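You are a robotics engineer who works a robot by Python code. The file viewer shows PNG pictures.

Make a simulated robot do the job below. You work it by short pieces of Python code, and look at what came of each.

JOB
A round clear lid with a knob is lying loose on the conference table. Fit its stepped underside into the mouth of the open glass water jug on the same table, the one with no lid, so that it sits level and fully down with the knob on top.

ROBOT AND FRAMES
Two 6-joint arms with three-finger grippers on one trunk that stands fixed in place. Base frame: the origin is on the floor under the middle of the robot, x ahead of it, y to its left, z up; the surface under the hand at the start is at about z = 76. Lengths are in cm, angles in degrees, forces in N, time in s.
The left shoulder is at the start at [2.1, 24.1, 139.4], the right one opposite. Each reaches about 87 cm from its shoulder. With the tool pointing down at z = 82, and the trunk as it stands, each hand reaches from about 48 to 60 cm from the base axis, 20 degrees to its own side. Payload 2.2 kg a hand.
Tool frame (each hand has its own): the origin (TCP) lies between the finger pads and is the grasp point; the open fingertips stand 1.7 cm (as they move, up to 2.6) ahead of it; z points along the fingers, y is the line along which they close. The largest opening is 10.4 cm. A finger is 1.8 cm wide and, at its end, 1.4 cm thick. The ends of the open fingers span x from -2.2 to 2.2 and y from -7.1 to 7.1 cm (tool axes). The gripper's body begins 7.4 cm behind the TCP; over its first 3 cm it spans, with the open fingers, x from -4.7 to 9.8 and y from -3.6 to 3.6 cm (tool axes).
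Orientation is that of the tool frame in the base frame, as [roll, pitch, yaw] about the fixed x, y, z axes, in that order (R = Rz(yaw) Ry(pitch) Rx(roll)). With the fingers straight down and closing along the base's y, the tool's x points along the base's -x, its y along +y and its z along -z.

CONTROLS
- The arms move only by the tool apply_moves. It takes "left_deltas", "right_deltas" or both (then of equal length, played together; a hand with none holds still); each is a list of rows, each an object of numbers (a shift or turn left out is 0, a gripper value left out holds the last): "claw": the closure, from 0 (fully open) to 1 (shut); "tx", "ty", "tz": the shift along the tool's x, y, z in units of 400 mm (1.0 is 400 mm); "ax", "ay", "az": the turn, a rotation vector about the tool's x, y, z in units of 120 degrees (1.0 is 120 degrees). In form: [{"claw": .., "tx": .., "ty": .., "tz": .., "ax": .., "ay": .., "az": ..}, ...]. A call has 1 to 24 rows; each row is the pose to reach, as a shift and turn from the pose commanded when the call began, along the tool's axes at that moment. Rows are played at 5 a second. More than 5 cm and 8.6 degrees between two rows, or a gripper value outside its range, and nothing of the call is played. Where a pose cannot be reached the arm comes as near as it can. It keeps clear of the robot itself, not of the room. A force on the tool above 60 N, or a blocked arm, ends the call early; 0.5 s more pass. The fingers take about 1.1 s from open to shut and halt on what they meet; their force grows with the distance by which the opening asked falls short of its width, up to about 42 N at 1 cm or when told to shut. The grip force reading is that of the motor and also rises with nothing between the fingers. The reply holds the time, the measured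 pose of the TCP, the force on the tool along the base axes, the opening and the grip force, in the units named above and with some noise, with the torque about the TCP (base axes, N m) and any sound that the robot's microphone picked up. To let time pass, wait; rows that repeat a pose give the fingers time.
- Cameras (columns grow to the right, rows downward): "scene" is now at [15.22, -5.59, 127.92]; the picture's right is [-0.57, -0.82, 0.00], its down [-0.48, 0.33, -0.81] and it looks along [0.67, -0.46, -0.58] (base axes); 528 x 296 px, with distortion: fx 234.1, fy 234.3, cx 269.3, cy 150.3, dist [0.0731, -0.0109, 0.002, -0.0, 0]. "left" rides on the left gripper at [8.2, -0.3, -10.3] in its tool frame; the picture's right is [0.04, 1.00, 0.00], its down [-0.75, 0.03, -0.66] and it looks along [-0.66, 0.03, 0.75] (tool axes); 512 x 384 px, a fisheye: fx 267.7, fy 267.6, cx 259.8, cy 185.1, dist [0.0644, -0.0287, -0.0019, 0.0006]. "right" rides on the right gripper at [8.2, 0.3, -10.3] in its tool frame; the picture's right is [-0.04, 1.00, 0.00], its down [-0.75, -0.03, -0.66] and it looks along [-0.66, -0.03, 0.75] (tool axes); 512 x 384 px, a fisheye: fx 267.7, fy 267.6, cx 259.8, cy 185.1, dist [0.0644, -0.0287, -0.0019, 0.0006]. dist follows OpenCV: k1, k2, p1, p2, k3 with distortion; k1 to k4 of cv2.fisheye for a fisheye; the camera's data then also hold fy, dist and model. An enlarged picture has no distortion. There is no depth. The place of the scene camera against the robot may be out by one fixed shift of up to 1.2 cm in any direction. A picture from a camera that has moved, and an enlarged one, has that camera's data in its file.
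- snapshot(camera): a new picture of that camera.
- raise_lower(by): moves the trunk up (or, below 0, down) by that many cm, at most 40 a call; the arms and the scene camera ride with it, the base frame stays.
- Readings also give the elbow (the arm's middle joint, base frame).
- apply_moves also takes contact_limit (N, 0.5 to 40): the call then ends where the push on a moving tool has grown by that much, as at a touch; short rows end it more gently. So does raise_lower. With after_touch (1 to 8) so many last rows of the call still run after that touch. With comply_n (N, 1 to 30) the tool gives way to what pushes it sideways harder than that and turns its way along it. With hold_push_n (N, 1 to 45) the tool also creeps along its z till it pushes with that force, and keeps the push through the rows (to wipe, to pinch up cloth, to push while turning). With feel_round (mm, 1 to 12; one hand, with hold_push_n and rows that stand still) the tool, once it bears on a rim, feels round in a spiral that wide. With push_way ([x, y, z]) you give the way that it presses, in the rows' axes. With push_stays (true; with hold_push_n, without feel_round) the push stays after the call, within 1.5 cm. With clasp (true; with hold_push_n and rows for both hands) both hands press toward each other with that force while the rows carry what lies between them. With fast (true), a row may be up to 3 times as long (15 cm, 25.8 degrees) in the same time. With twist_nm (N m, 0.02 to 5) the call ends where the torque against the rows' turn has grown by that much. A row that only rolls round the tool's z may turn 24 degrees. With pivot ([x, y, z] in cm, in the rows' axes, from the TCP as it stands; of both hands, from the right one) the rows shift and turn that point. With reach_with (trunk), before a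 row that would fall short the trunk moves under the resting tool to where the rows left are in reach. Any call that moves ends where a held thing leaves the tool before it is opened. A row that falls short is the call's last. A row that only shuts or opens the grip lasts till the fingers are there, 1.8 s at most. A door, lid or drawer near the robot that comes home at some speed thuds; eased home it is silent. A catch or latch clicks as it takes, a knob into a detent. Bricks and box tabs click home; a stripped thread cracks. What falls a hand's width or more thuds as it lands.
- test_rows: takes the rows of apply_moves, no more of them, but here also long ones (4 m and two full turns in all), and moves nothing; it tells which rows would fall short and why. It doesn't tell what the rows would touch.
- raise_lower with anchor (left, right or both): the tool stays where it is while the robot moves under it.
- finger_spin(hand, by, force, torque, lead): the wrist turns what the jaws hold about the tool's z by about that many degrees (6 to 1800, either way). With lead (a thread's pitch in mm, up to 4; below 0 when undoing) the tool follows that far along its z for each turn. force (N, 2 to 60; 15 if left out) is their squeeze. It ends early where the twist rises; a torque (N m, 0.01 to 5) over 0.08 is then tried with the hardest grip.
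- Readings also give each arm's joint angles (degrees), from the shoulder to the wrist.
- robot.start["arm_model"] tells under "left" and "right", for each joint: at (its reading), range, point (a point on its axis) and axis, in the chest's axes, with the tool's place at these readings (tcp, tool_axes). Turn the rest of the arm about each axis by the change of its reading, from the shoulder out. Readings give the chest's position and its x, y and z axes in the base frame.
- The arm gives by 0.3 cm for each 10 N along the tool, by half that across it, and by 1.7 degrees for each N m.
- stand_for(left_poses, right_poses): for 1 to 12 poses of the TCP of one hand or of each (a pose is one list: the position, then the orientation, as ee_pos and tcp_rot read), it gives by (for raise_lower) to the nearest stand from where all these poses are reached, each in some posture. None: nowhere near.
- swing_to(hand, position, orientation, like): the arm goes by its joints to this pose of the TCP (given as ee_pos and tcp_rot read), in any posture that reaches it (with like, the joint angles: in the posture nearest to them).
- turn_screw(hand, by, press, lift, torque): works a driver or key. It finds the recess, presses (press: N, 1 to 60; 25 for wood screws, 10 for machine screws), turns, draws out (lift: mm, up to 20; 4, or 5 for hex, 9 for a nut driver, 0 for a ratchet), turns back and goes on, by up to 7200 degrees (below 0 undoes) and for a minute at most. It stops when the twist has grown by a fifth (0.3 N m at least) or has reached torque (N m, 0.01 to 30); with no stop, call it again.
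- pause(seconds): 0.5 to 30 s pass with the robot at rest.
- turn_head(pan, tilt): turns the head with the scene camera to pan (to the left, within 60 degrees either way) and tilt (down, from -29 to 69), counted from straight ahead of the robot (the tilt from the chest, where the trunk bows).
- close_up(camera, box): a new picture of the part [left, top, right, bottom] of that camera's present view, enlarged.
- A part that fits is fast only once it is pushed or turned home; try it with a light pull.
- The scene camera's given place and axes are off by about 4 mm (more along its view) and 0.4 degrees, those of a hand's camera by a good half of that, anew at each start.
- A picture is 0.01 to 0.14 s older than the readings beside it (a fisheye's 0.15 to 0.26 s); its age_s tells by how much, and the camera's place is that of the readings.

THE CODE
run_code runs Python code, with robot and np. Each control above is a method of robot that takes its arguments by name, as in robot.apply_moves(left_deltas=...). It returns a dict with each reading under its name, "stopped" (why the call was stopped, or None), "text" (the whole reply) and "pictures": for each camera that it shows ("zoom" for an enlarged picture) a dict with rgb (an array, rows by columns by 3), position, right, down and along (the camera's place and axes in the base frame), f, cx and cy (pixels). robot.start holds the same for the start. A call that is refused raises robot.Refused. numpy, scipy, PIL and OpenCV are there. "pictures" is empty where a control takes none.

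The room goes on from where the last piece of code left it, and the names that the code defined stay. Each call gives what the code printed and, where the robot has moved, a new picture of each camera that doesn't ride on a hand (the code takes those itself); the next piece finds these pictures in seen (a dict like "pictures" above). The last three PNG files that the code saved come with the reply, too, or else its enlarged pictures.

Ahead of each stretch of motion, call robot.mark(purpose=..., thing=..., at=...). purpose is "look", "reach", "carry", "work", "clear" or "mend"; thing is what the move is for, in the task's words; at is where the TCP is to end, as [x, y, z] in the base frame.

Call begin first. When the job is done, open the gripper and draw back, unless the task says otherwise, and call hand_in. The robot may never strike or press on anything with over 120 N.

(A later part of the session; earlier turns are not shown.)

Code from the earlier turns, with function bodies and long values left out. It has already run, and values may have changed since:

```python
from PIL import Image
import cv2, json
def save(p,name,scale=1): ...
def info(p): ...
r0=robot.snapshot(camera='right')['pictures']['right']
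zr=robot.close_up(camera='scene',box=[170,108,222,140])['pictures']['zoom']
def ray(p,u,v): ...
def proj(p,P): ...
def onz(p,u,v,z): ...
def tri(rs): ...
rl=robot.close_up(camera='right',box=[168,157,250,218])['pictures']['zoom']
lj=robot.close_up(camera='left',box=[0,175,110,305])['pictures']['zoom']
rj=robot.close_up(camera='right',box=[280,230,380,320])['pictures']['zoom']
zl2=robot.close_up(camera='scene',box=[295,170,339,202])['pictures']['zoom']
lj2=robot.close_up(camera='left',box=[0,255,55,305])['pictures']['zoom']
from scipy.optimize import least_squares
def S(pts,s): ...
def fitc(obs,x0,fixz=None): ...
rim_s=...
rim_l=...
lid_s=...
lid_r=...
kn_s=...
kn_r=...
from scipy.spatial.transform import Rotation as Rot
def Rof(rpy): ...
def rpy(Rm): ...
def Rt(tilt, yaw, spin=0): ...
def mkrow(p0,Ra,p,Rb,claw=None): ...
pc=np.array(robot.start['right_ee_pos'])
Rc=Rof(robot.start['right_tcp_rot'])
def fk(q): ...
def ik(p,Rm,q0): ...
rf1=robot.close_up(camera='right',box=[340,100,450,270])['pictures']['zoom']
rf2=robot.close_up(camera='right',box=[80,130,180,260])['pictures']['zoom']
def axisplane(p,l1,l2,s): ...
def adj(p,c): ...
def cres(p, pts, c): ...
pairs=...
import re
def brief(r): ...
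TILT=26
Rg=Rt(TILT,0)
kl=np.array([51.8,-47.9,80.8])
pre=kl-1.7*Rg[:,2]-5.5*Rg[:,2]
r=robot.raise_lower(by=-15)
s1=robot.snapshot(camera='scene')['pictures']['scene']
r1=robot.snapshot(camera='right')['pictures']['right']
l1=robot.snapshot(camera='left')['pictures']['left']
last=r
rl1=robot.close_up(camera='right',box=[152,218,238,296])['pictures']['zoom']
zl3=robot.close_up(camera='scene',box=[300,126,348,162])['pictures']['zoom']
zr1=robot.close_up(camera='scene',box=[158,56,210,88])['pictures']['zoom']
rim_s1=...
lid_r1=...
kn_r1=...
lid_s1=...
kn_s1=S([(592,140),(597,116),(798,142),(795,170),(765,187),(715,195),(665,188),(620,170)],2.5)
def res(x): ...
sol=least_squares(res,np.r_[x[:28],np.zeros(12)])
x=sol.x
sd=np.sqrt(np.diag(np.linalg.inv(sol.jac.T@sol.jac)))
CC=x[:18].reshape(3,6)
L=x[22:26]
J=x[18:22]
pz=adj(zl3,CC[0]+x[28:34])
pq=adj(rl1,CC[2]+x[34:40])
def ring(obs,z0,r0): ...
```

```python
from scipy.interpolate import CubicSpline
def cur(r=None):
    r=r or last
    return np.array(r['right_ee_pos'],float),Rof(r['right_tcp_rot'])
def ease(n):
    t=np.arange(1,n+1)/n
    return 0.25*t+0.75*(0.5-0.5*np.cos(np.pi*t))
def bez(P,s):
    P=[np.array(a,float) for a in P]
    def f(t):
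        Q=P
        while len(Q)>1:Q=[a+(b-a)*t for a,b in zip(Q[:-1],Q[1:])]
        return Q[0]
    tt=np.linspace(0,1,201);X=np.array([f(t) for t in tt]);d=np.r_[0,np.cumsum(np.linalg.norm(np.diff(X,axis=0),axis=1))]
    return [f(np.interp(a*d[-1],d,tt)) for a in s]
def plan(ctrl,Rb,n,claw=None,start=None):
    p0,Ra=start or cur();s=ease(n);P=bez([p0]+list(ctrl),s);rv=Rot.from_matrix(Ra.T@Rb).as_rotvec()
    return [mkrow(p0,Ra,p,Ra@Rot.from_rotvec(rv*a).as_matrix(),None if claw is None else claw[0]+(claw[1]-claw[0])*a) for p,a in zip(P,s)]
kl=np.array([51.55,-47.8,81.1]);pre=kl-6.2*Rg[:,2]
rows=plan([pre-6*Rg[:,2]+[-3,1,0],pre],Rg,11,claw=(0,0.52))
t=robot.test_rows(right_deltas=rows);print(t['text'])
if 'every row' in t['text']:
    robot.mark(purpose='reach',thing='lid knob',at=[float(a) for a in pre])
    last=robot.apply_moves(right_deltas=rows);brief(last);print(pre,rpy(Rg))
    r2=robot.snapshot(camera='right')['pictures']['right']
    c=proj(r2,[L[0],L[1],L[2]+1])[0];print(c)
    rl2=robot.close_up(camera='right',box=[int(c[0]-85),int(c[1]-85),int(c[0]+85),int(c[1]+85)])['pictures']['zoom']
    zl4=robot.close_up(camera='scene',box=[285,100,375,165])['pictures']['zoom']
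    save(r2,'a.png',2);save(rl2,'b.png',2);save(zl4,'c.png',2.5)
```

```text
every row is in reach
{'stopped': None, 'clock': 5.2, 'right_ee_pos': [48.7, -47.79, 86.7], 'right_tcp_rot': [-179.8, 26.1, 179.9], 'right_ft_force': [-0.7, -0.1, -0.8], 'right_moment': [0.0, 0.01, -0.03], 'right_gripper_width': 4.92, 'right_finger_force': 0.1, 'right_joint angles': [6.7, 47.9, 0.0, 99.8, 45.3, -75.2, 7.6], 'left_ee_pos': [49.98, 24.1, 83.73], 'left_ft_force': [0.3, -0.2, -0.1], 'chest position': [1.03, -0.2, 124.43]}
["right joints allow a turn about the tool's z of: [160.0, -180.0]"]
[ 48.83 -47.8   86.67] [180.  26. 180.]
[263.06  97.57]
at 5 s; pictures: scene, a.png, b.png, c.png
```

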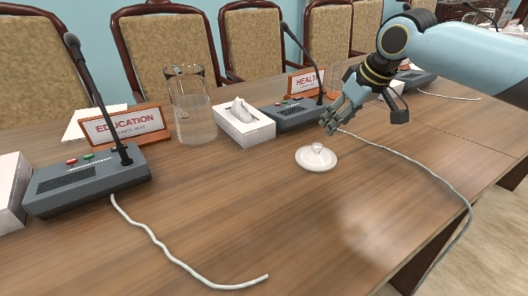

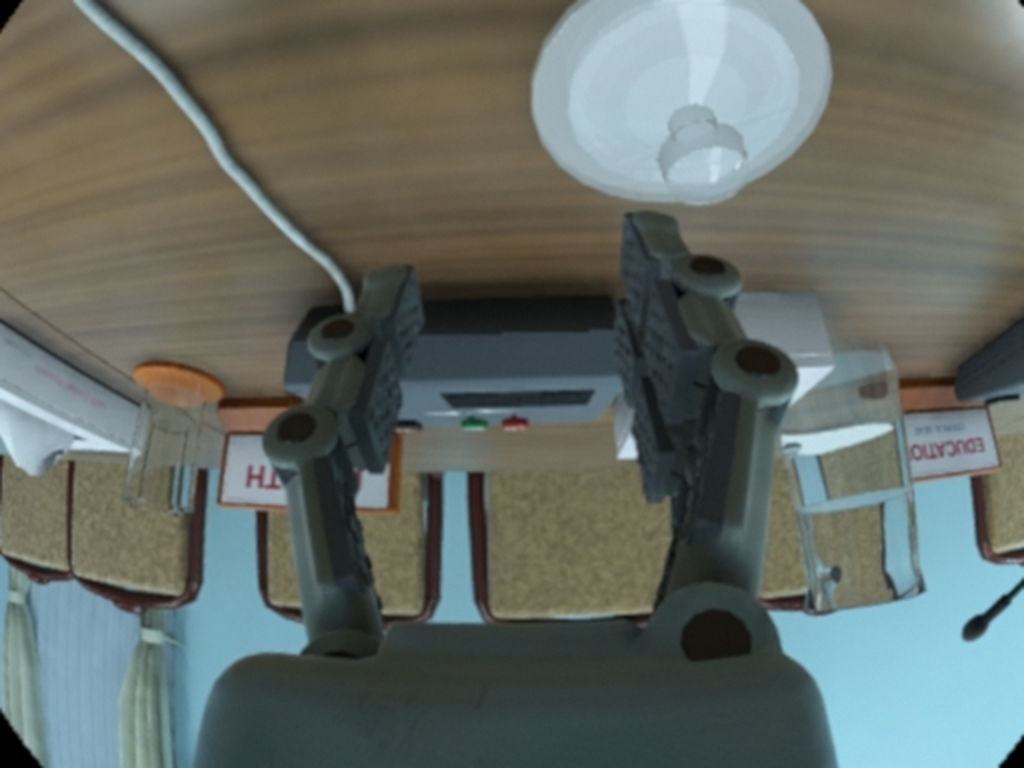

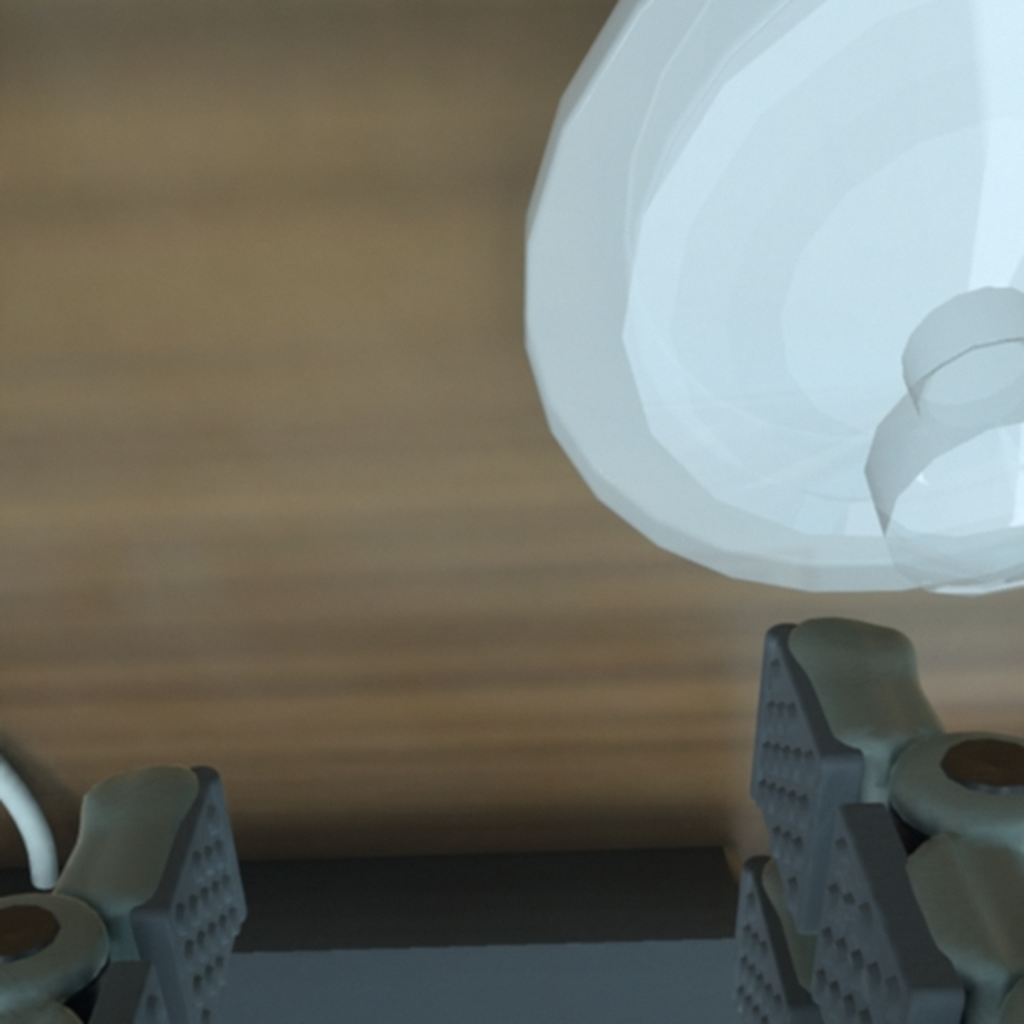

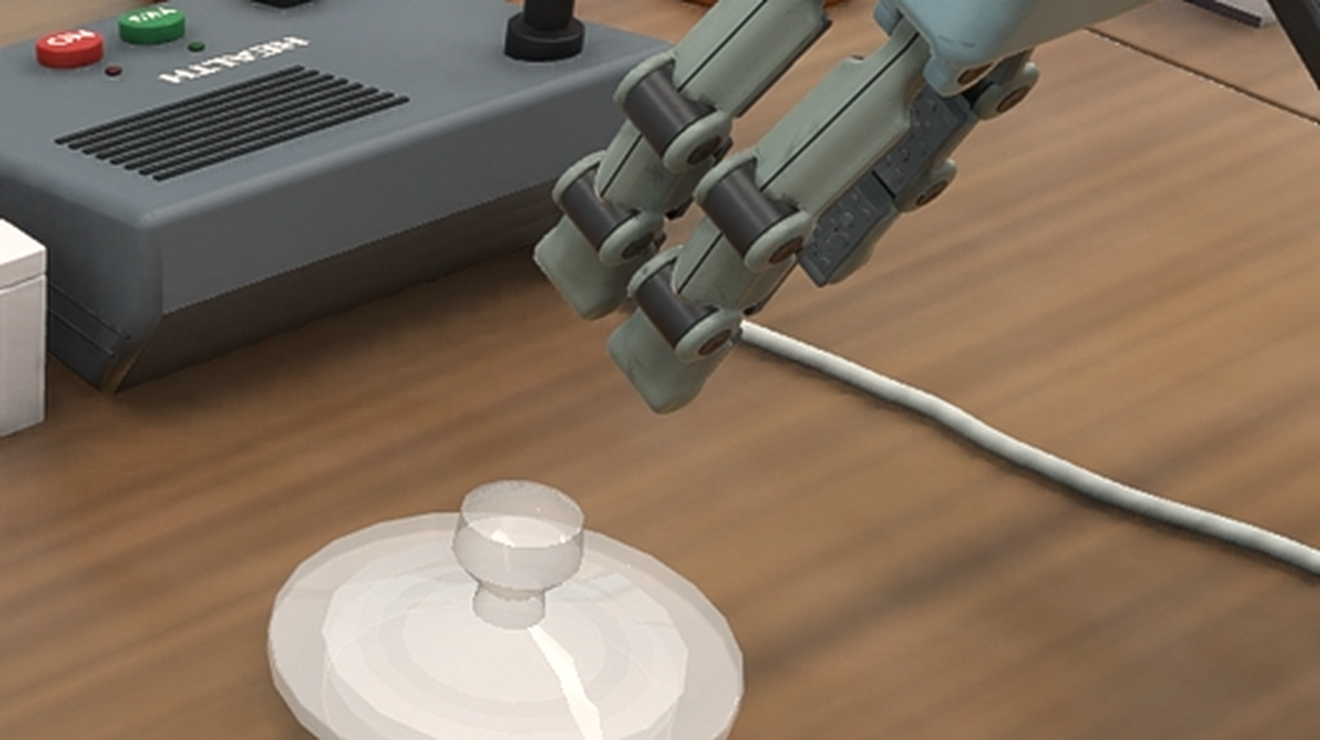

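```python
rl2=robot.close_up(camera='right',box=[258,0,425,115])['pictures']['zoom']
zl4=robot.close_up(camera='scene',box=[290,138,342,176])['pictures']['zoom']
zr2=robot.close_up(camera='scene',box=[158,56,210,88])['pictures']['zoom']
save(rl2,'a.png',2);save(zl4,'b.png',2.5);save(zr2,'c.png',2.5)
print(info(rl2),info(zl4),info(zr2))
```

```text
{'position': array([ 36.71, -47.61,  92.42]), 'right': array([0.04, 1.  , 0.01]), 'down': array([ 0.39, -0.03,  0.92]), 'along': array([ 0.92, -0.03, -0.39]), 'f': 607.6, 'cx': 4.7, 'cy': 621.2, 'age_s': 0.238, 'rgb': (512, 512, 3)} {'position': array([ 15.5 ,  -5.59, 112.73]), 'right': array([-0.57, -0.82,  0.  ]), 'down': array([-0.48,  0.33, -0.81]), 'along': array([ 0.67, -0.46, -0.58]), 'f': 1828.8, 'cx': -99.0, 'cy': 95.9, 'age_s': 0.046, 'rgb': (296, 528, 3)} {'position': array([ 15.5 ,  -5.59, 112.73]), 'right': array([-0.57, -0.82,  0.  ]), 'down': array([-0.48,  0.33, -0.81]), 'along': array([ 0.67, -0.46, -0.58]), 'f': 2182.6, 'cx': 1045.7, 'cy': 866.9, 'age_s': 0.046, 'rgb': (296, 528, 3)}
at 5 s; pictures: a.png, b.png, c.png
```

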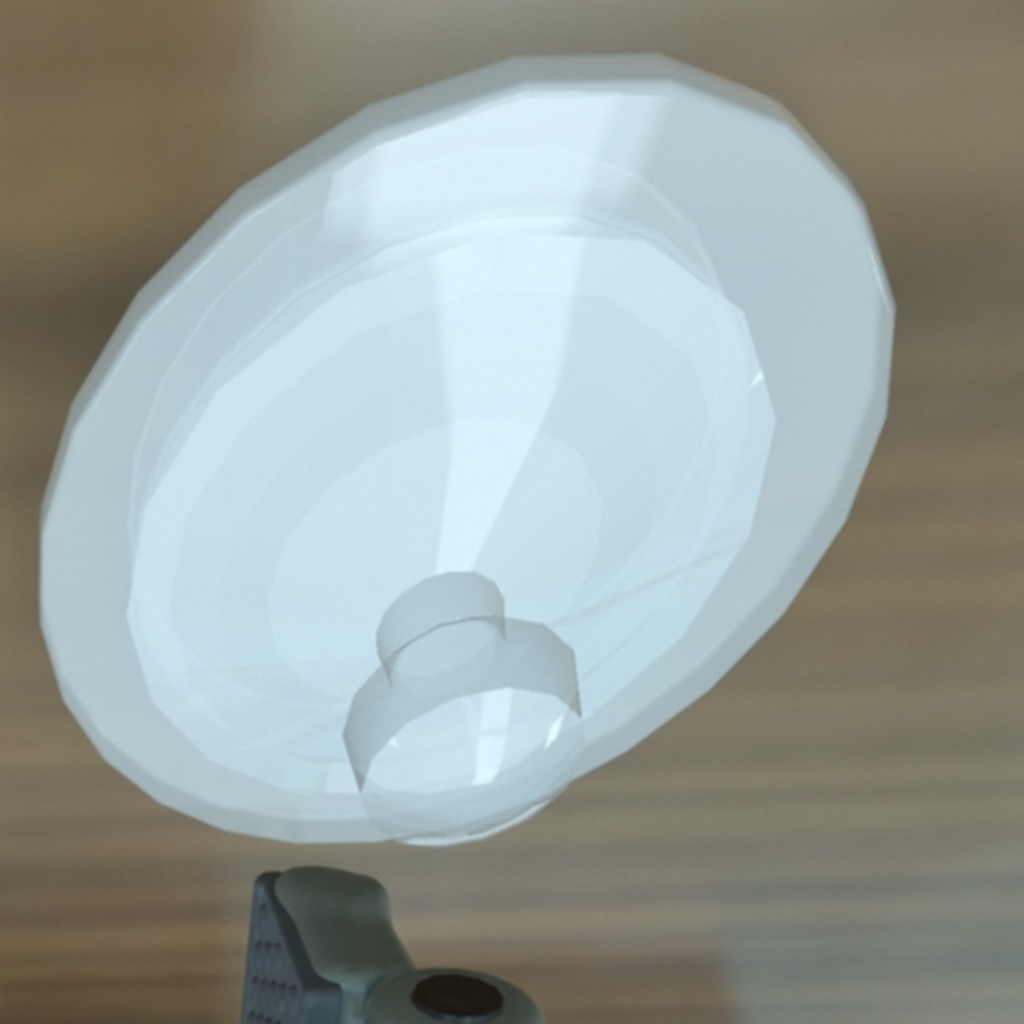

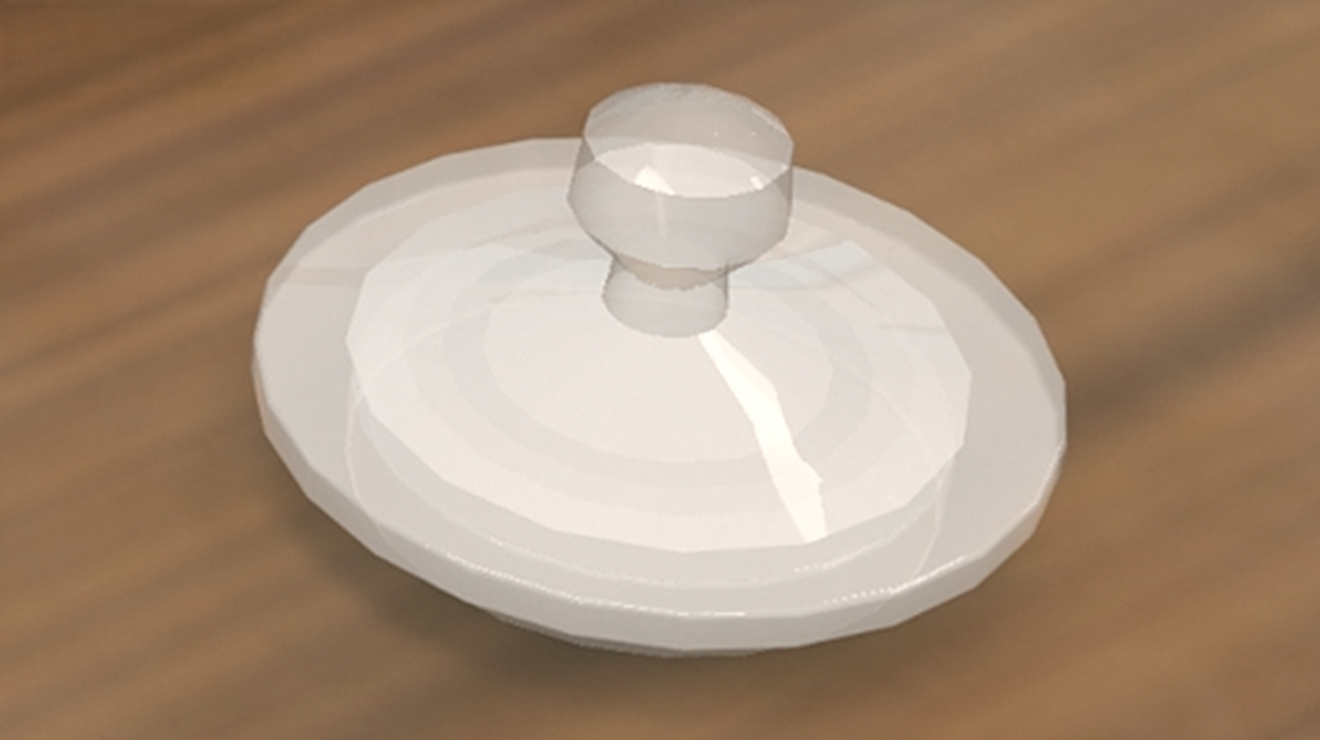

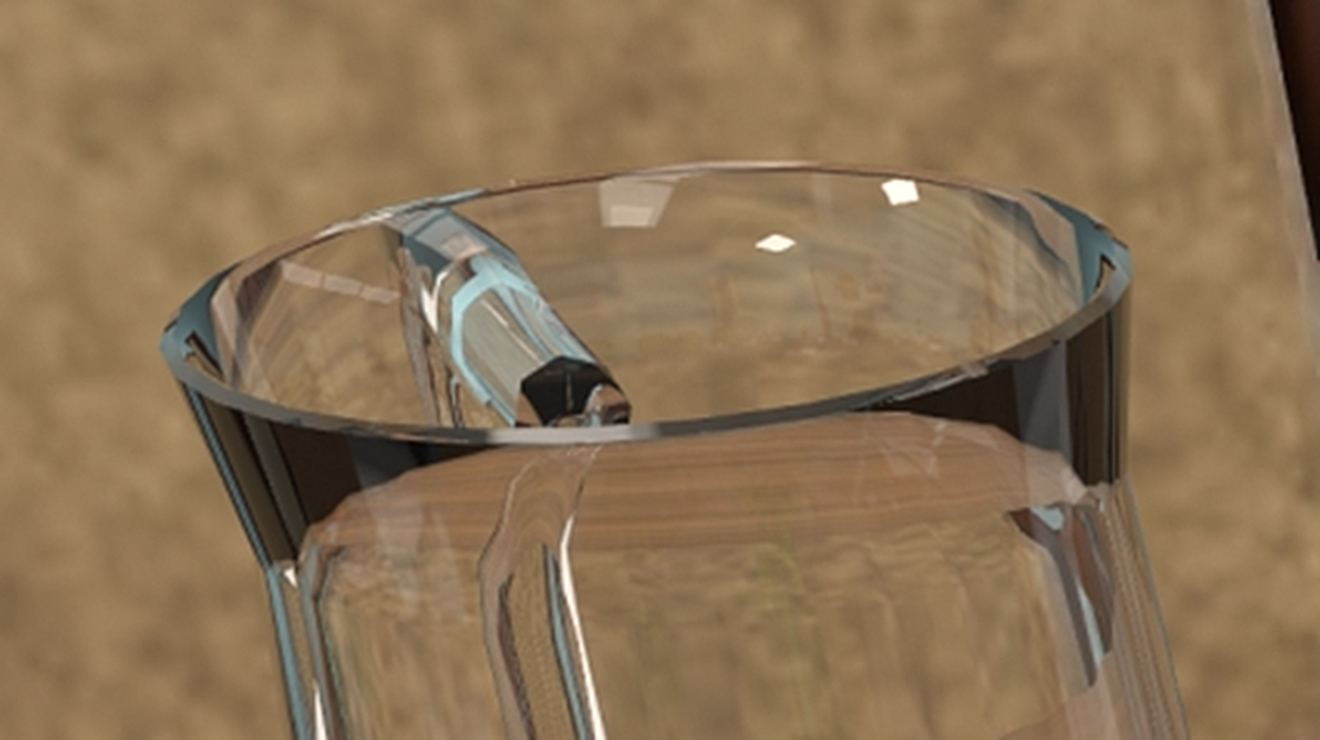

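```python
lid_r2=S([(41,625),(62,698),(103,760),(160,803),(225,831),(300,843),(630,750),(710,690),(782,615),(845,522),(886,415),(888,310),(858,205),(785,128),(672,92),(530,93),(385,132),(250,215),(145,312),(75,428),(45,530)],2)
dome_r2=S([(128,610),(150,695),(210,765),(690,620),(748,535),(775,420),(742,310),(655,241),(515,234),(365,280),(225,385),(150,505)],2)
fb_r2=S([(72,403),(135,295),(240,189),(370,104),(515,58),(660,53),(778,100)],2)
kn_r2=S([(361,790),(372,760),(405,725),(450,700),(500,688),(550,693),(580,715),(583,745),(565,785),(385,832)],2)
kw_r2=S([(343,737),(354,700),(380,668),(505,618),(545,624),(573,650)],2)
sb_r2=S([(376,637),(386,607),(415,583),(450,571),(475,573),(498,585),(505,605)],2)
lid_s2=S([(268,282),(305,228),(365,186),(443,155),(535,138),(905,210),(982,262),(1035,318),(1064,385),(1062,455),(1030,515),(975,562),(895,595),(790,612),(680,613),(565,597),(460,558),(372,510),(305,448),(265,385),(256,335)],2.5)
kn_s2=S([(583,140),(591,111),(790,135),(792,165),(765,188),(720,197),(670,195),(620,178),(595,160)],2.5)
fb_s2=S([(262,425),(305,495),(378,555),(465,602),(575,636),(685,650),(795,647),(895,626),(975,590),(1032,537)],2.5)
prof=dict(top=(0,5.16),dome=(0.01,3.96),fb=(-.53,5.17),kn=(3.42,1.29),kw=(2.42,1.39),sb=(.93,.79),pb=(-1.71,3.88))
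def fitlid(p,d,x0,scale=1):
    s=least_squares(lambda y:np.concatenate([cres(p,pts,[y[0],y[1],y[2]+scale*prof[k][0],scale*prof[k][1]]) for k,pts in d.items()]),x0);return s.x,np.sqrt(np.mean(s.fun**2))
dr=dict(top=lid_r2,dome=dome_r2,fb=fb_r2,kn=kn_r2,kw=kw_r2,sb=sb_r2)
print('right raw',fitlid(rl2,dr,[47,-42,78.3]))
print('scene adj',fitlid(adj(zl4,CC[0]+x[28:34]),dict(top=lid_s2,kn=kn_s2,fb=fb_s2),[47,-42,78.3]))
s=least_squares(lambda y:cres(adj(zl4,CC[0]+x[28:34]),lid_s2,[y[0],y[1],L[2],y[2]]),[47,-42,5]);print('scene at same z',s.x)
# fingertips in the tool frame, from the hand camera, on the pad planes
p0,Ra=cur()
def tool_on_y(p,u,v,y,pose=None):
    p0,Ra=pose or cur();o,d=ray(p,u,v);o=Ra.T@(o-p0);d=Ra.T@d;return o+d*(y-o[1])/d[1]
def tool_on_x(p,u,v,xx,pose=None):
    p0,Ra=pose or cur();o,d=ray(p,u,v);o=Ra.T@(o-p0);d=Ra.T@d;return o+d*(xx-o[0])/d[0]
ft=robot.close_up(camera='right',box=[175,80,355,260])['pictures']['zoom'];save(ft,'a.png',2)
rj2=robot.close_up(camera='right',box=[385,250,475,320])['pictures']['zoom'];save(rj2,'b.png',2)
pose2=cur()
print(tool_on_x(r2,627/2,213/2,2.2),tool_on_x(r2,413/2,266/2,0.9))
print('open',tool_on_x(rf1,381/2,132/2,2.2,(pc,Rc)),tool_on_x(rf2,678/2,139/2,0.9,(pc,Rc)),tool_on_x(rf1,311/2,367/2,-.4,(pc,Rc)))
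```

```text
right raw (array([ 48.29, -42.29,  78.05]), np.float64(0.02269120566602416))
scene adj (array([ 48.55, -42.02,  78.2 ]), np.float64(0.02131060630010795))
scene at same z [ 48.46 -41.93   5.14]
[2.2  2.81 2.96] [ 0.9  -3.17  2.73]
open [2.2  6.58 1.84] [ 0.9  -6.34  1.72] [-0.4   6.43  1.55]
at 5 s; pictures: a.png, b.png
```

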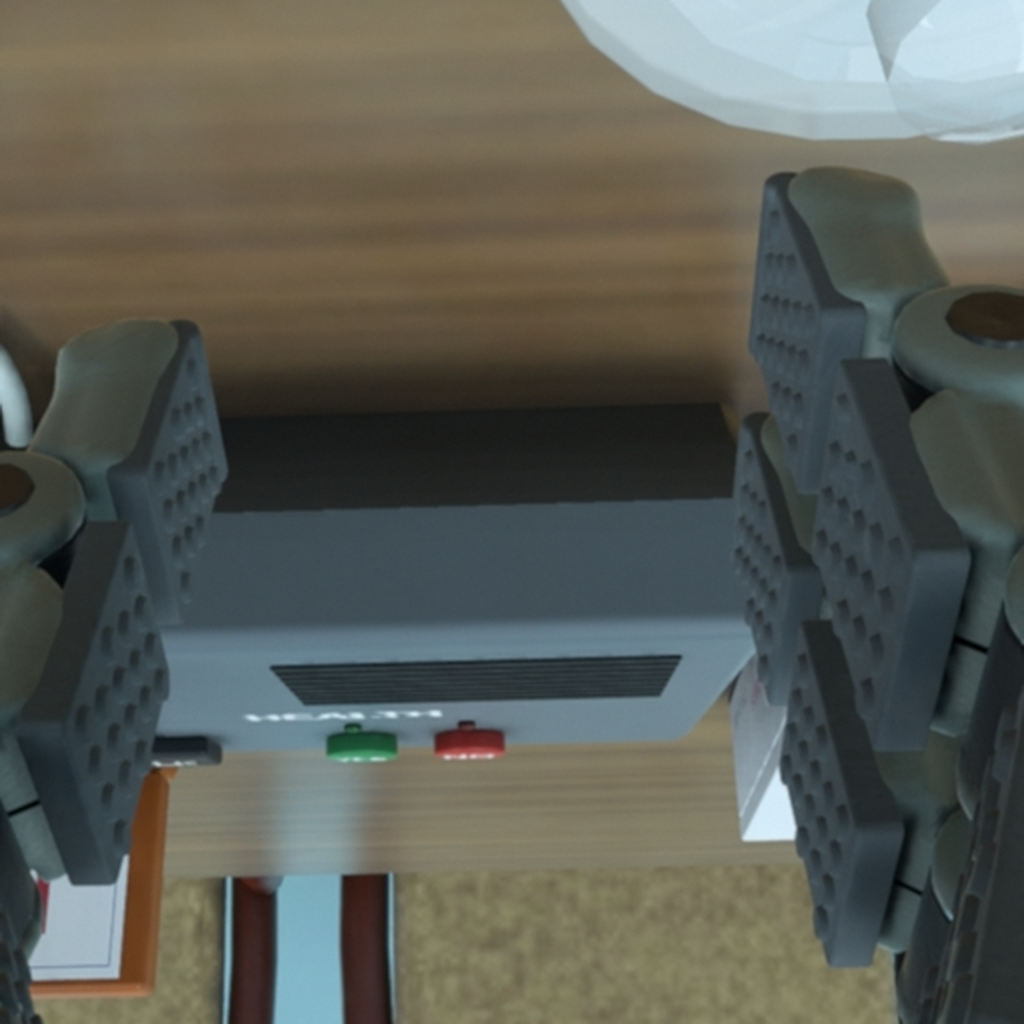

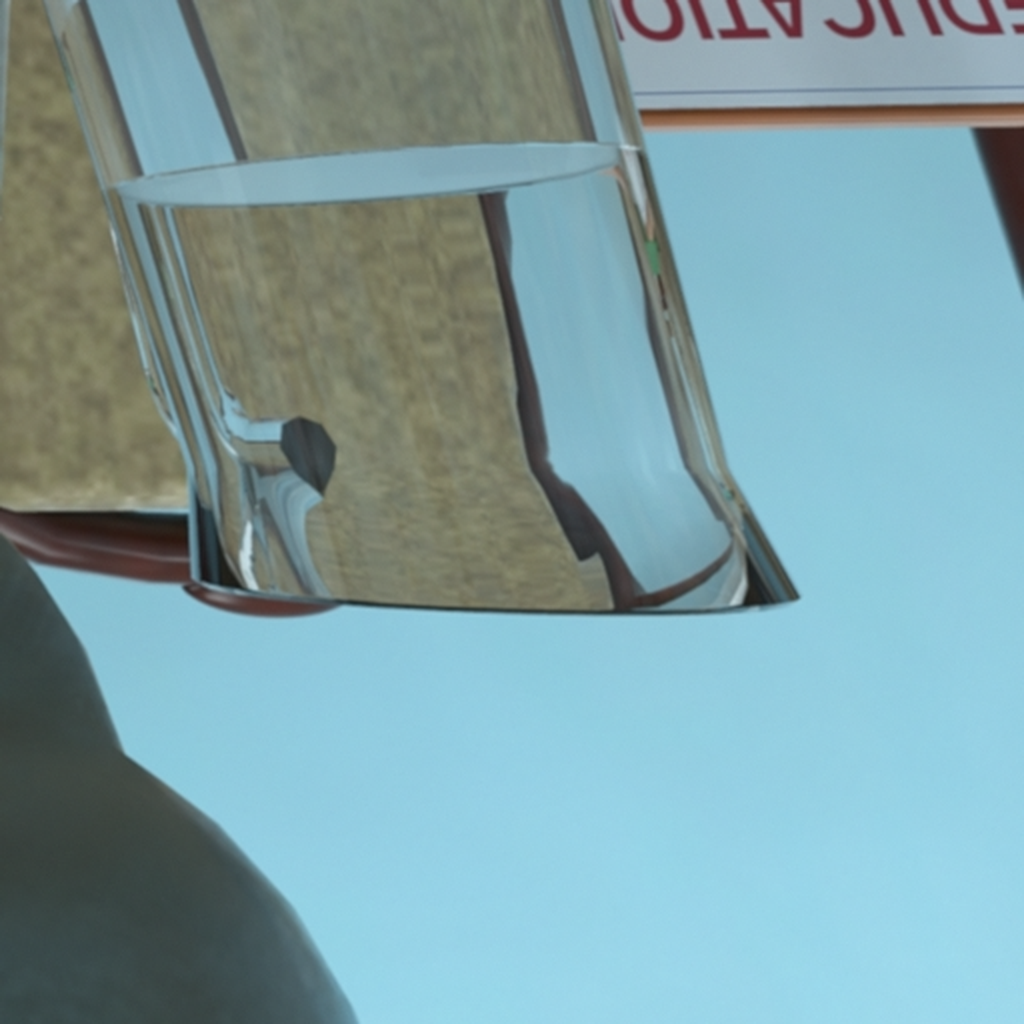

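```python
for nm,xx,pts in (('finger near side',2.2,[(768,180),(822,310),(843,361),(920,552)]),('finger far side',.4,[(751,345),(800,490),(812,555),(875,750)]),('2nd near',-.4,[(745,418),(790,570),(804,622),(860,828)]),('2nd far',-2.2,[(735,560),(770,703),(783,770),(830,966)]),('thumb near',.9,[(195,323),(133,482),(127,522),(57,727)]),('thumb far',-.9,[(227,470),(182,622),(168,690),(113,883)])):
    print(nm,[tool_on_x(ft,u/2,v/2,xx) for u,v in pts])
for nm,p,xx,pts in (('open finger',rf1,2.2,[(381,134),(400,268),(398,318),(410,508)]),('open thumb',rf2,.9,[(678,139),(655,335),(665,397),(652,672)])):
    print(nm,[tool_on_x(p,u/2,v/2,xx,(pc,Rc)) for u,v in pts])
# jug rim seen from the hand camera
a=ray(rj2,190/2,581/2);b=ray(rj2,801/2,598/2)
ha=np.arctan2(a[1][1],a[1][0]);hb=np.arctan2(b[1][1],b[1][0]);D=J[3]/np.sin(abs(ha-hb)/2);h=(ha+hb)/2
print(a[0][:2]+D*np.array([np.cos(h),np.sin(h)]),[a[0][2]+np.sqrt(D*D-J[3]**2)*q[1][2]/np.hypot(*q[1][:2]) for q in(a,b)])
```

```text
finger near side [array([2.2 , 2.74, 2.83]), array([2.2 , 2.79, 0.25]), array([ 2.2 ,  2.81, -0.58]), array([ 2.2 ,  2.85, -3.03])]
finger far side [array([0.4 , 2.71, 2.73]), array([0.4 , 2.78, 0.13]), array([ 0.4 ,  2.73, -0.83]), array([ 0.4 ,  2.78, -3.15])]
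2nd near [array([-0.4 ,  2.69,  2.54]), array([-0.4 ,  2.74, -0.07]), array([-0.4 ,  2.75, -0.81]), array([-0.4 ,  2.76, -3.23])]
2nd far [array([-2.2 ,  2.69,  2.3 ]), array([-2.2 ,  2.73, -0.05]), array([-2.2 ,  2.71, -0.98]), array([-2.2 ,  2.75, -3.26])]
thumb near [array([ 0.9 , -3.16,  2.72]), array([ 0.9 , -3.28, -0.11]), array([ 0.9 , -3.23, -0.7 ]), array([ 0.9 , -3.27, -3.17])]
thumb far [array([-0.9 , -3.08,  2.58]), array([-0.9 , -3.18,  0.01]), array([-0.9 , -3.16, -0.95]), array([-0.9 , -3.23, -3.2 ])]
open finger [array([2.2 , 6.57, 1.8 ]), array([ 2.2 ,  5.81, -0.7 ]), array([ 2.2 ,  5.52, -1.45]), array([ 2.2 ,  4.74, -3.75])]
open thumb [array([ 0.9 , -6.34,  1.72]), array([ 0.9 , -5.61, -0.83]), array([ 0.9 , -5.31, -1.5 ]), array([ 0.9 , -4.53, -3.9 ])]
[ 76.38 -22.16] [np.float64(95.93153247886079), np.float64(95.88633130445034)]
at 5 s; pictures: none, as the robot has not moved
```

```python
kl=np.array([48.35,-42.07,80.65]);pre=kl-5.4*Rg[:,2]+[0.6,0,0]
robot.mark(purpose='reach',thing='lid knob',at=[float(a) for a in kl-1.85*Rg[:,2]])
rows=plan([[46.6,-42.9,87.3],pre],Rg,6)
last=robot.apply_moves(right_deltas=rows);brief(last);print(pre)
def circ(c,n=200):
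    t=np.linspace(0,2*np.pi,n);return np.c_[c[0]+c[3]*np.cos(t),c[1]+c[3]*np.sin(t),np.full(n,c[2])]
def overlay(p,curves,name,s=2):
    im=cv2.resize(np.asarray(p['rgb']).astype(np.uint8),None,fx=s,fy=s,interpolation=cv2.INTER_CUBIC)
    for C,col in curves:
        for u,v in (proj(p,C)+.5)*s-.5: cv2.circle(im,(int(round(u)),int(round(v))),1,col,-1)
    Image.fromarray(im).save(name)
def lidcurves(c,n=60): return [(circ([c[0],c[1],c[2]+h,r],n if r>2 else 20),(255,0,0)) for h,r in prof.values()]
L2=np.array([48.29,-42.29,78.05])
r3=robot.snapshot(camera='right')['pictures']['right']
c=proj(r3,L2+[0,0,1])[0];print(c)
rl3=robot.close_up(camera='right',box=[int(c[0]-90),max(0,int(c[1]-85)),int(c[0]+90),int(c[1]+95)])['pictures']['zoom']
zl5=robot.close_up(camera='scene',box=[280,115,360,178])['pictures']['zoom']
overlay(rl3,lidcurves(L2),'a.png');save(zl5,'b.png',2.5)
```

```text
{'stopped': None, 'clock': 6.7, 'right_ee_pos': [46.52, -42.31, 85.53], 'right_tcp_rot': [-179.8, 26.1, 179.9], 'right_ft_force': [0.1, -0.1, -0.9], 'right_moment': [0.0, -0.02, 0.01], 'right_gripper_width': 4.95, 'right_finger_force': 0.0, 'right_joint angles': [2.8, 41.8, 0.0, 108.7, 37.6, -79.0, 12.6], 'left_ee_pos': [49.98, 24.1, 83.72], 'left_ft_force': [0.3, -0.2, -0.2], 'chest position': [1.04, -0.19, 124.42]}
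["right joints allow a turn about the tool's z of: [160.0, -180.0]"]
[ 46.58 -42.07  85.5 ]
[259.7   96.92]
at 7 s; pictures: scene, a.png, b.png
```

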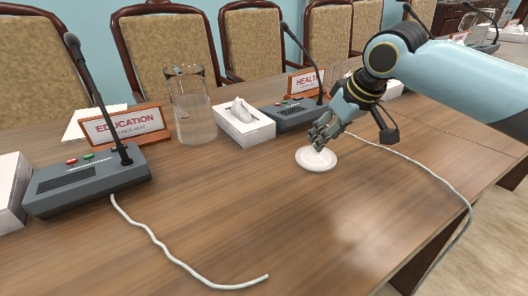

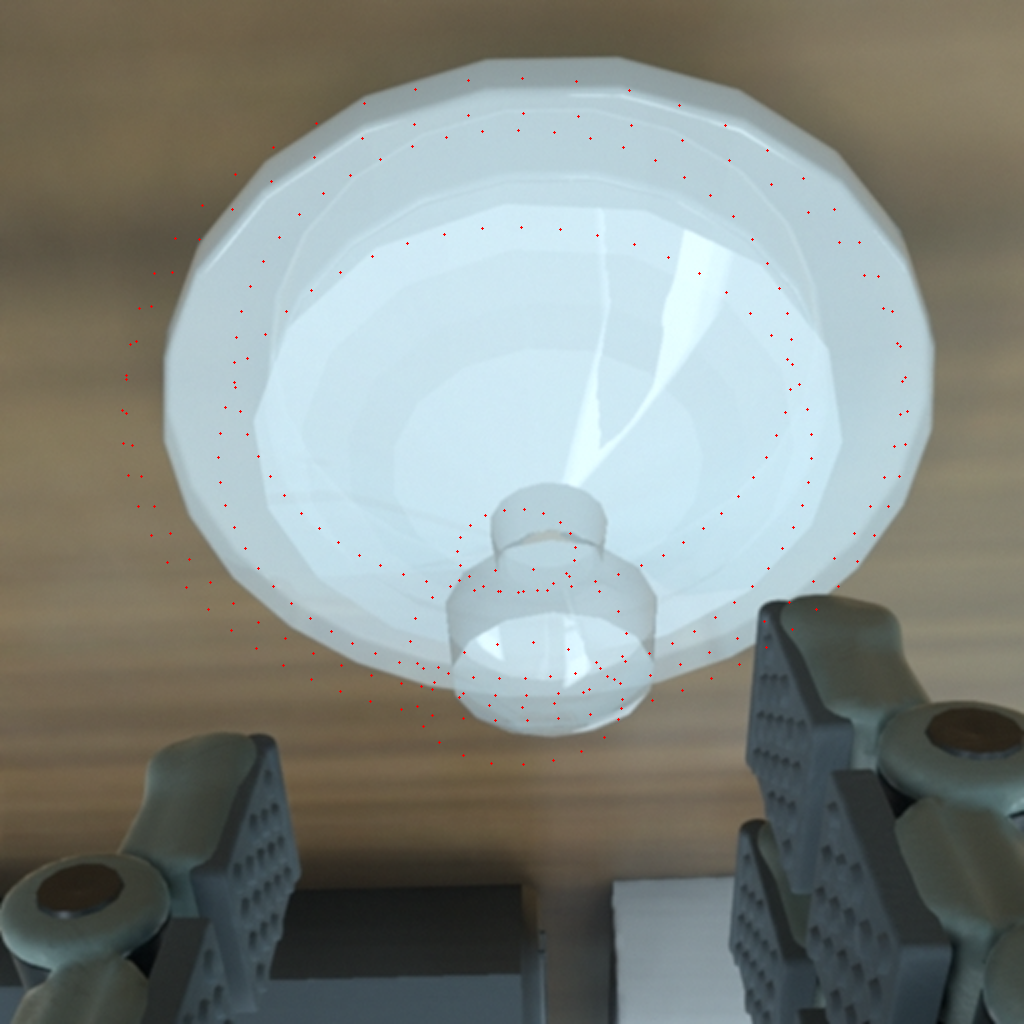

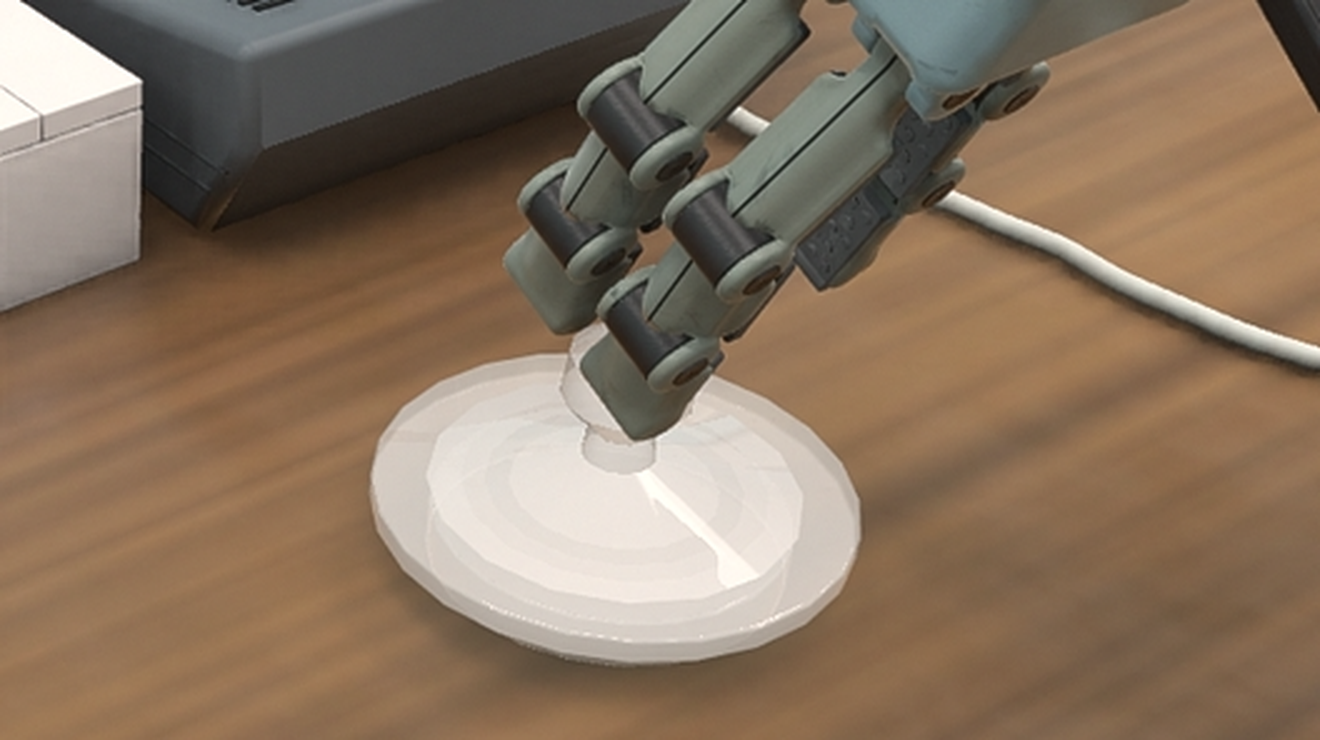

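```python
rr=robot.close_up(camera='right',box=[int(c[0]-90),max(0,int(c[1]-85)),int(c[0]+90),int(c[1]+95)]);rl3=rr['pictures']['zoom'];print(rr['text']);print(info(rl3))
overlay(rl3,lidcurves(L2),'a.png')
```

```text
2.40 times; it has an f, cx and cy of its own
{'position': array([ 34.77, -41.96,  91.13]), 'right': array([0.04, 1.  , 0.01]), 'down': array([ 0.39, -0.03,  0.92]), 'along': array([ 0.92, -0.03, -0.39]), 'f': 643.4, 'cx': 258.2, 'cy': 496.5, 'age_s': 0.245, 'rgb': (512, 512, 3)}
at 7 s; pictures: a.png
```

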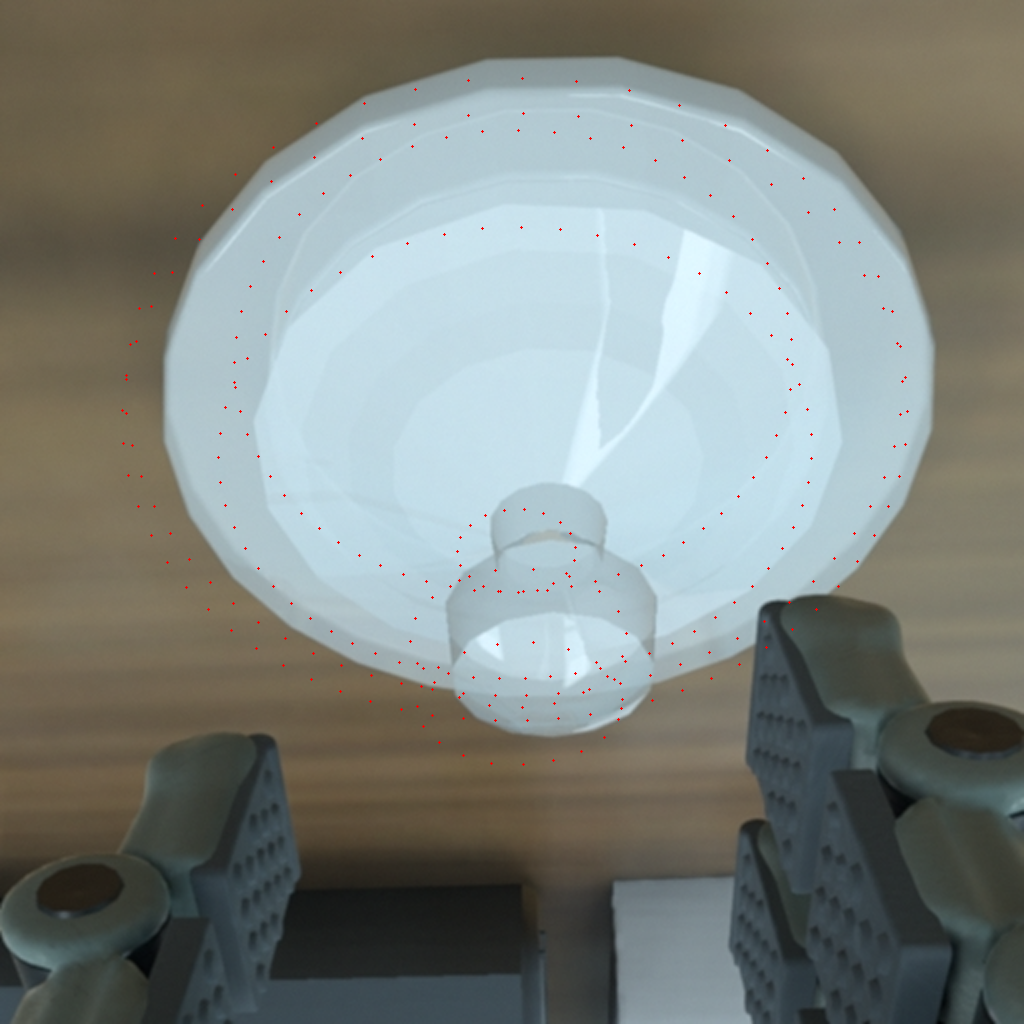

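```python
last=robot.pause(seconds=0.5);brief(last)
rl3=robot.close_up(camera='right',box=[int(c[0]-90),max(0,int(c[1]-85)),int(c[0]+90),int(c[1]+95)])['pictures']['zoom'];print(info(rl3))
overlay(rl3,lidcurves(L2),'a.png')
```

```text
{'stopped': None, 'clock': 7.2, 'right_ee_pos': [46.51, -42.3, 85.55], 'right_tcp_rot': [-179.8, 26.1, 179.9], 'right_ft_force': [0.4, -0.7, 0.0], 'right_moment': [0.02, 0.01, 0.02], 'right_gripper_width': 4.95, 'right_finger_force': 0.1, 'right_joint angles': [2.8, 41.8, 0.0, 108.7, 37.7, -79.0, 12.6], 'left_ee_pos': [49.98, 24.1, 83.72], 'left_ft_force': [-0.5, -0.2, -0.4], 'chest position': [1.04, -0.2, 124.42]}
{'position': array([ 34.77, -41.95,  91.16]), 'right': array([0.04, 1.  , 0.02]), 'down': array([ 0.39, -0.03,  0.92]), 'along': array([ 0.92, -0.03, -0.39]), 'f': 643.4, 'cx': 258.2, 'cy': 496.5, 'age_s': 0.224, 'rgb': (512, 512, 3)}
at 7 s; pictures: scene, a.png
```

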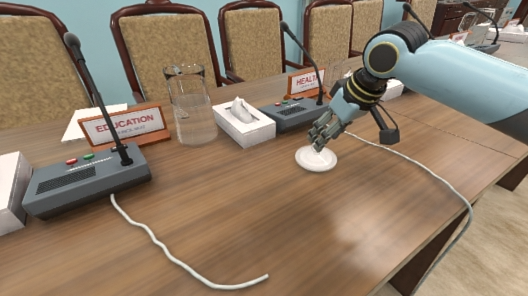

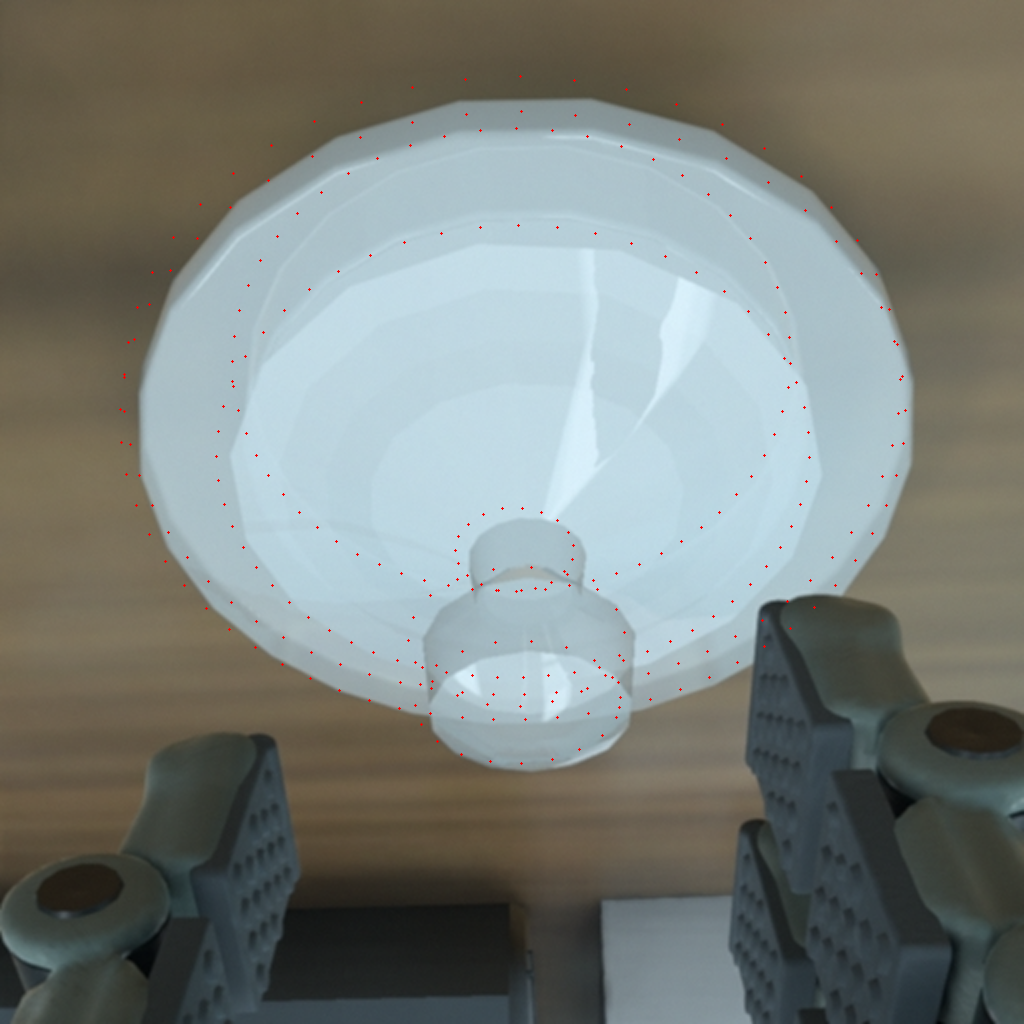

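```python
d3=dict(top=S([(141,475),(165,547),(208,607),(268,657),(345,693),(705,682),(780,642),(842,595),(887,535),(911,462),(908,385),(878,305),(815,228),(722,167),(600,135),(460,132),(335,168),(238,240),(172,318),(143,400)],2),
 fb=S([(172,288),(235,205),(336,137),(460,100),(594,98),(716,131),(812,191),(878,275)],2),
 dome=S([(231,458),(256,368),(343,288),(478,244),(625,250),(738,302),(804,385),(822,472),(795,555),(248,540)],2),
 kn=S([(430,712),(440,685),(470,663),(510,653),(550,652),(595,665),(622,688),(631,712),(615,745),(447,745)],2),
 kw=S([(423,640),(440,610),(472,586),(585,585),(618,606),(635,635)],2),
 sb=S([(469,556),(480,534),(505,520),(535,518),(565,528),(586,556)],2))
L3,e=fitlid(rl3,d3,L2);print(L3,e)
p0,Ra=cur();CAM=np.array([8.2,0.3,-10.3])
print('cam in tool by readings',Ra.T@(rl3['position']-p0), pose2[1].T@(rl2['position']-pose2[0]), Rc.T@(r0['position']-pc))
kt=CAM+Ra.T@(L3+[0,0,2.6]-rl3['position']);print('knob in tool',kt)
dlt=kt-np.array([0,-.15,1.85]);print('shift tool',dlt,'base',Ra@dlt,p0+Ra@dlt)
pn=(rl3['position']-Ra@CAM,Ra)
print(tool_on_x(rl3,762/2,607/2,2.2,pn),tool_on_x(rl3,747/2,760/2,.4,pn),tool_on_x(rl3,741/2,824/2,-.4,pn),tool_on_x(rl3,729/2,945/2,-2.2,pn),tool_on_x(rl3,274/2,737/2,.9,pn),tool_on_x(rl3,300/2,875/2,-.9,pn))
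```

```text
[ 48.48 -42.13  78.05] 0.029663596342580326
cam in tool by readings [  8.08   0.29 -10.2 ] [  8.25   0.12 -10.41] [  8.22   0.42 -10.5 ]
knob in tool [0.51 0.2  5.17]
shift tool [0.51 0.35 3.32] base [ 1.    0.33 -3.21] [ 47.51 -41.97  82.34]
[2.2  2.74 2.84] [0.4  2.7  2.71] [-0.4   2.67  2.6 ] [-2.2   2.65  2.54] [ 0.9  -2.72  2.74] [-0.9  -2.67  2.55]
at 7 s; pictures: none, as the robot has not moved
```

```python
dlt=np.array([0.51,0.2,3.27])
robot.mark(purpose='reach',thing='lid knob',at=[float(a) for a in p0+Ra@dlt])
rows=[dict(tx=float(dlt[0]*s/40),ty=float(dlt[1]*s/40),tz=float(dlt[2]*s/40),claw=float(0.52+0.08*s)) for s in (.25,.55,.82,1)]
last=robot.apply_moves(right_deltas=rows,contact_limit=5);brief(last)
if not last['stopped']:
    last=robot.apply_moves(right_deltas=[dict(claw=.72),dict(claw=.85),dict(claw=.85)]);brief(last)
r4=robot.snapshot(camera='right')['pictures']['right']
rl4=robot.close_up(camera='right',box=[160,30,360,230])['pictures']['zoom']
zl6=robot.close_up(camera='scene',box=[280,115,360,178])['pictures']['zoom']
overlay(rl4,lidcurves(L3),'a.png');save(zl6,'b.png',2.5)
```

```text
{'stopped': None, 'clock': 9.1, 'right_ee_pos': [47.52, -41.92, 82.28], 'right_tcp_rot': [-179.9, 26.1, 179.9], 'right_ft_force': [0.0, -0.5, 0.1], 'right_moment': [-0.03, -0.01, -0.02], 'right_gripper_width': 4.16, 'right_finger_force': 0.1, 'right_joint angles': [3.8, 36.7, 0.0, 103.6, 33.9, -76.6, 8.3], 'left_ee_pos': [49.97, 24.1, 83.72], 'left_ft_force': [0.3, -0.3, 0.0], 'chest position': [1.03, -0.2, 124.43]}
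["right joints allow a turn about the tool's z of: [160.0, -180.0]"]
{'stopped': None, 'clock': 10.2, 'right_ee_pos': [47.5, -41.89, 82.27], 'right_tcp_rot': [-179.8, 26.0, -179.9], 'right_ft_force': [-0.5, -0.2, -0.6], 'right_moment': [-0.01, 0.0, -0.02], 'right_gripper_width': 2.84, 'right_finger_force': 42.0, 'right_joint angles': [3.8, 36.6, 0.0, 103.6, 33.8, -76.7, 8.3], 'left_ee_pos': [49.98, 24.1, 83.72], 'left_ft_force': [0.1, 0.2, 0.1], 'chest position': [1.04, -0.19, 124.42]}
["right joints allow a turn about the tool's z of: [160.0, -180.0]"]
at 10 s; pictures: scene, a.png, b.png
```

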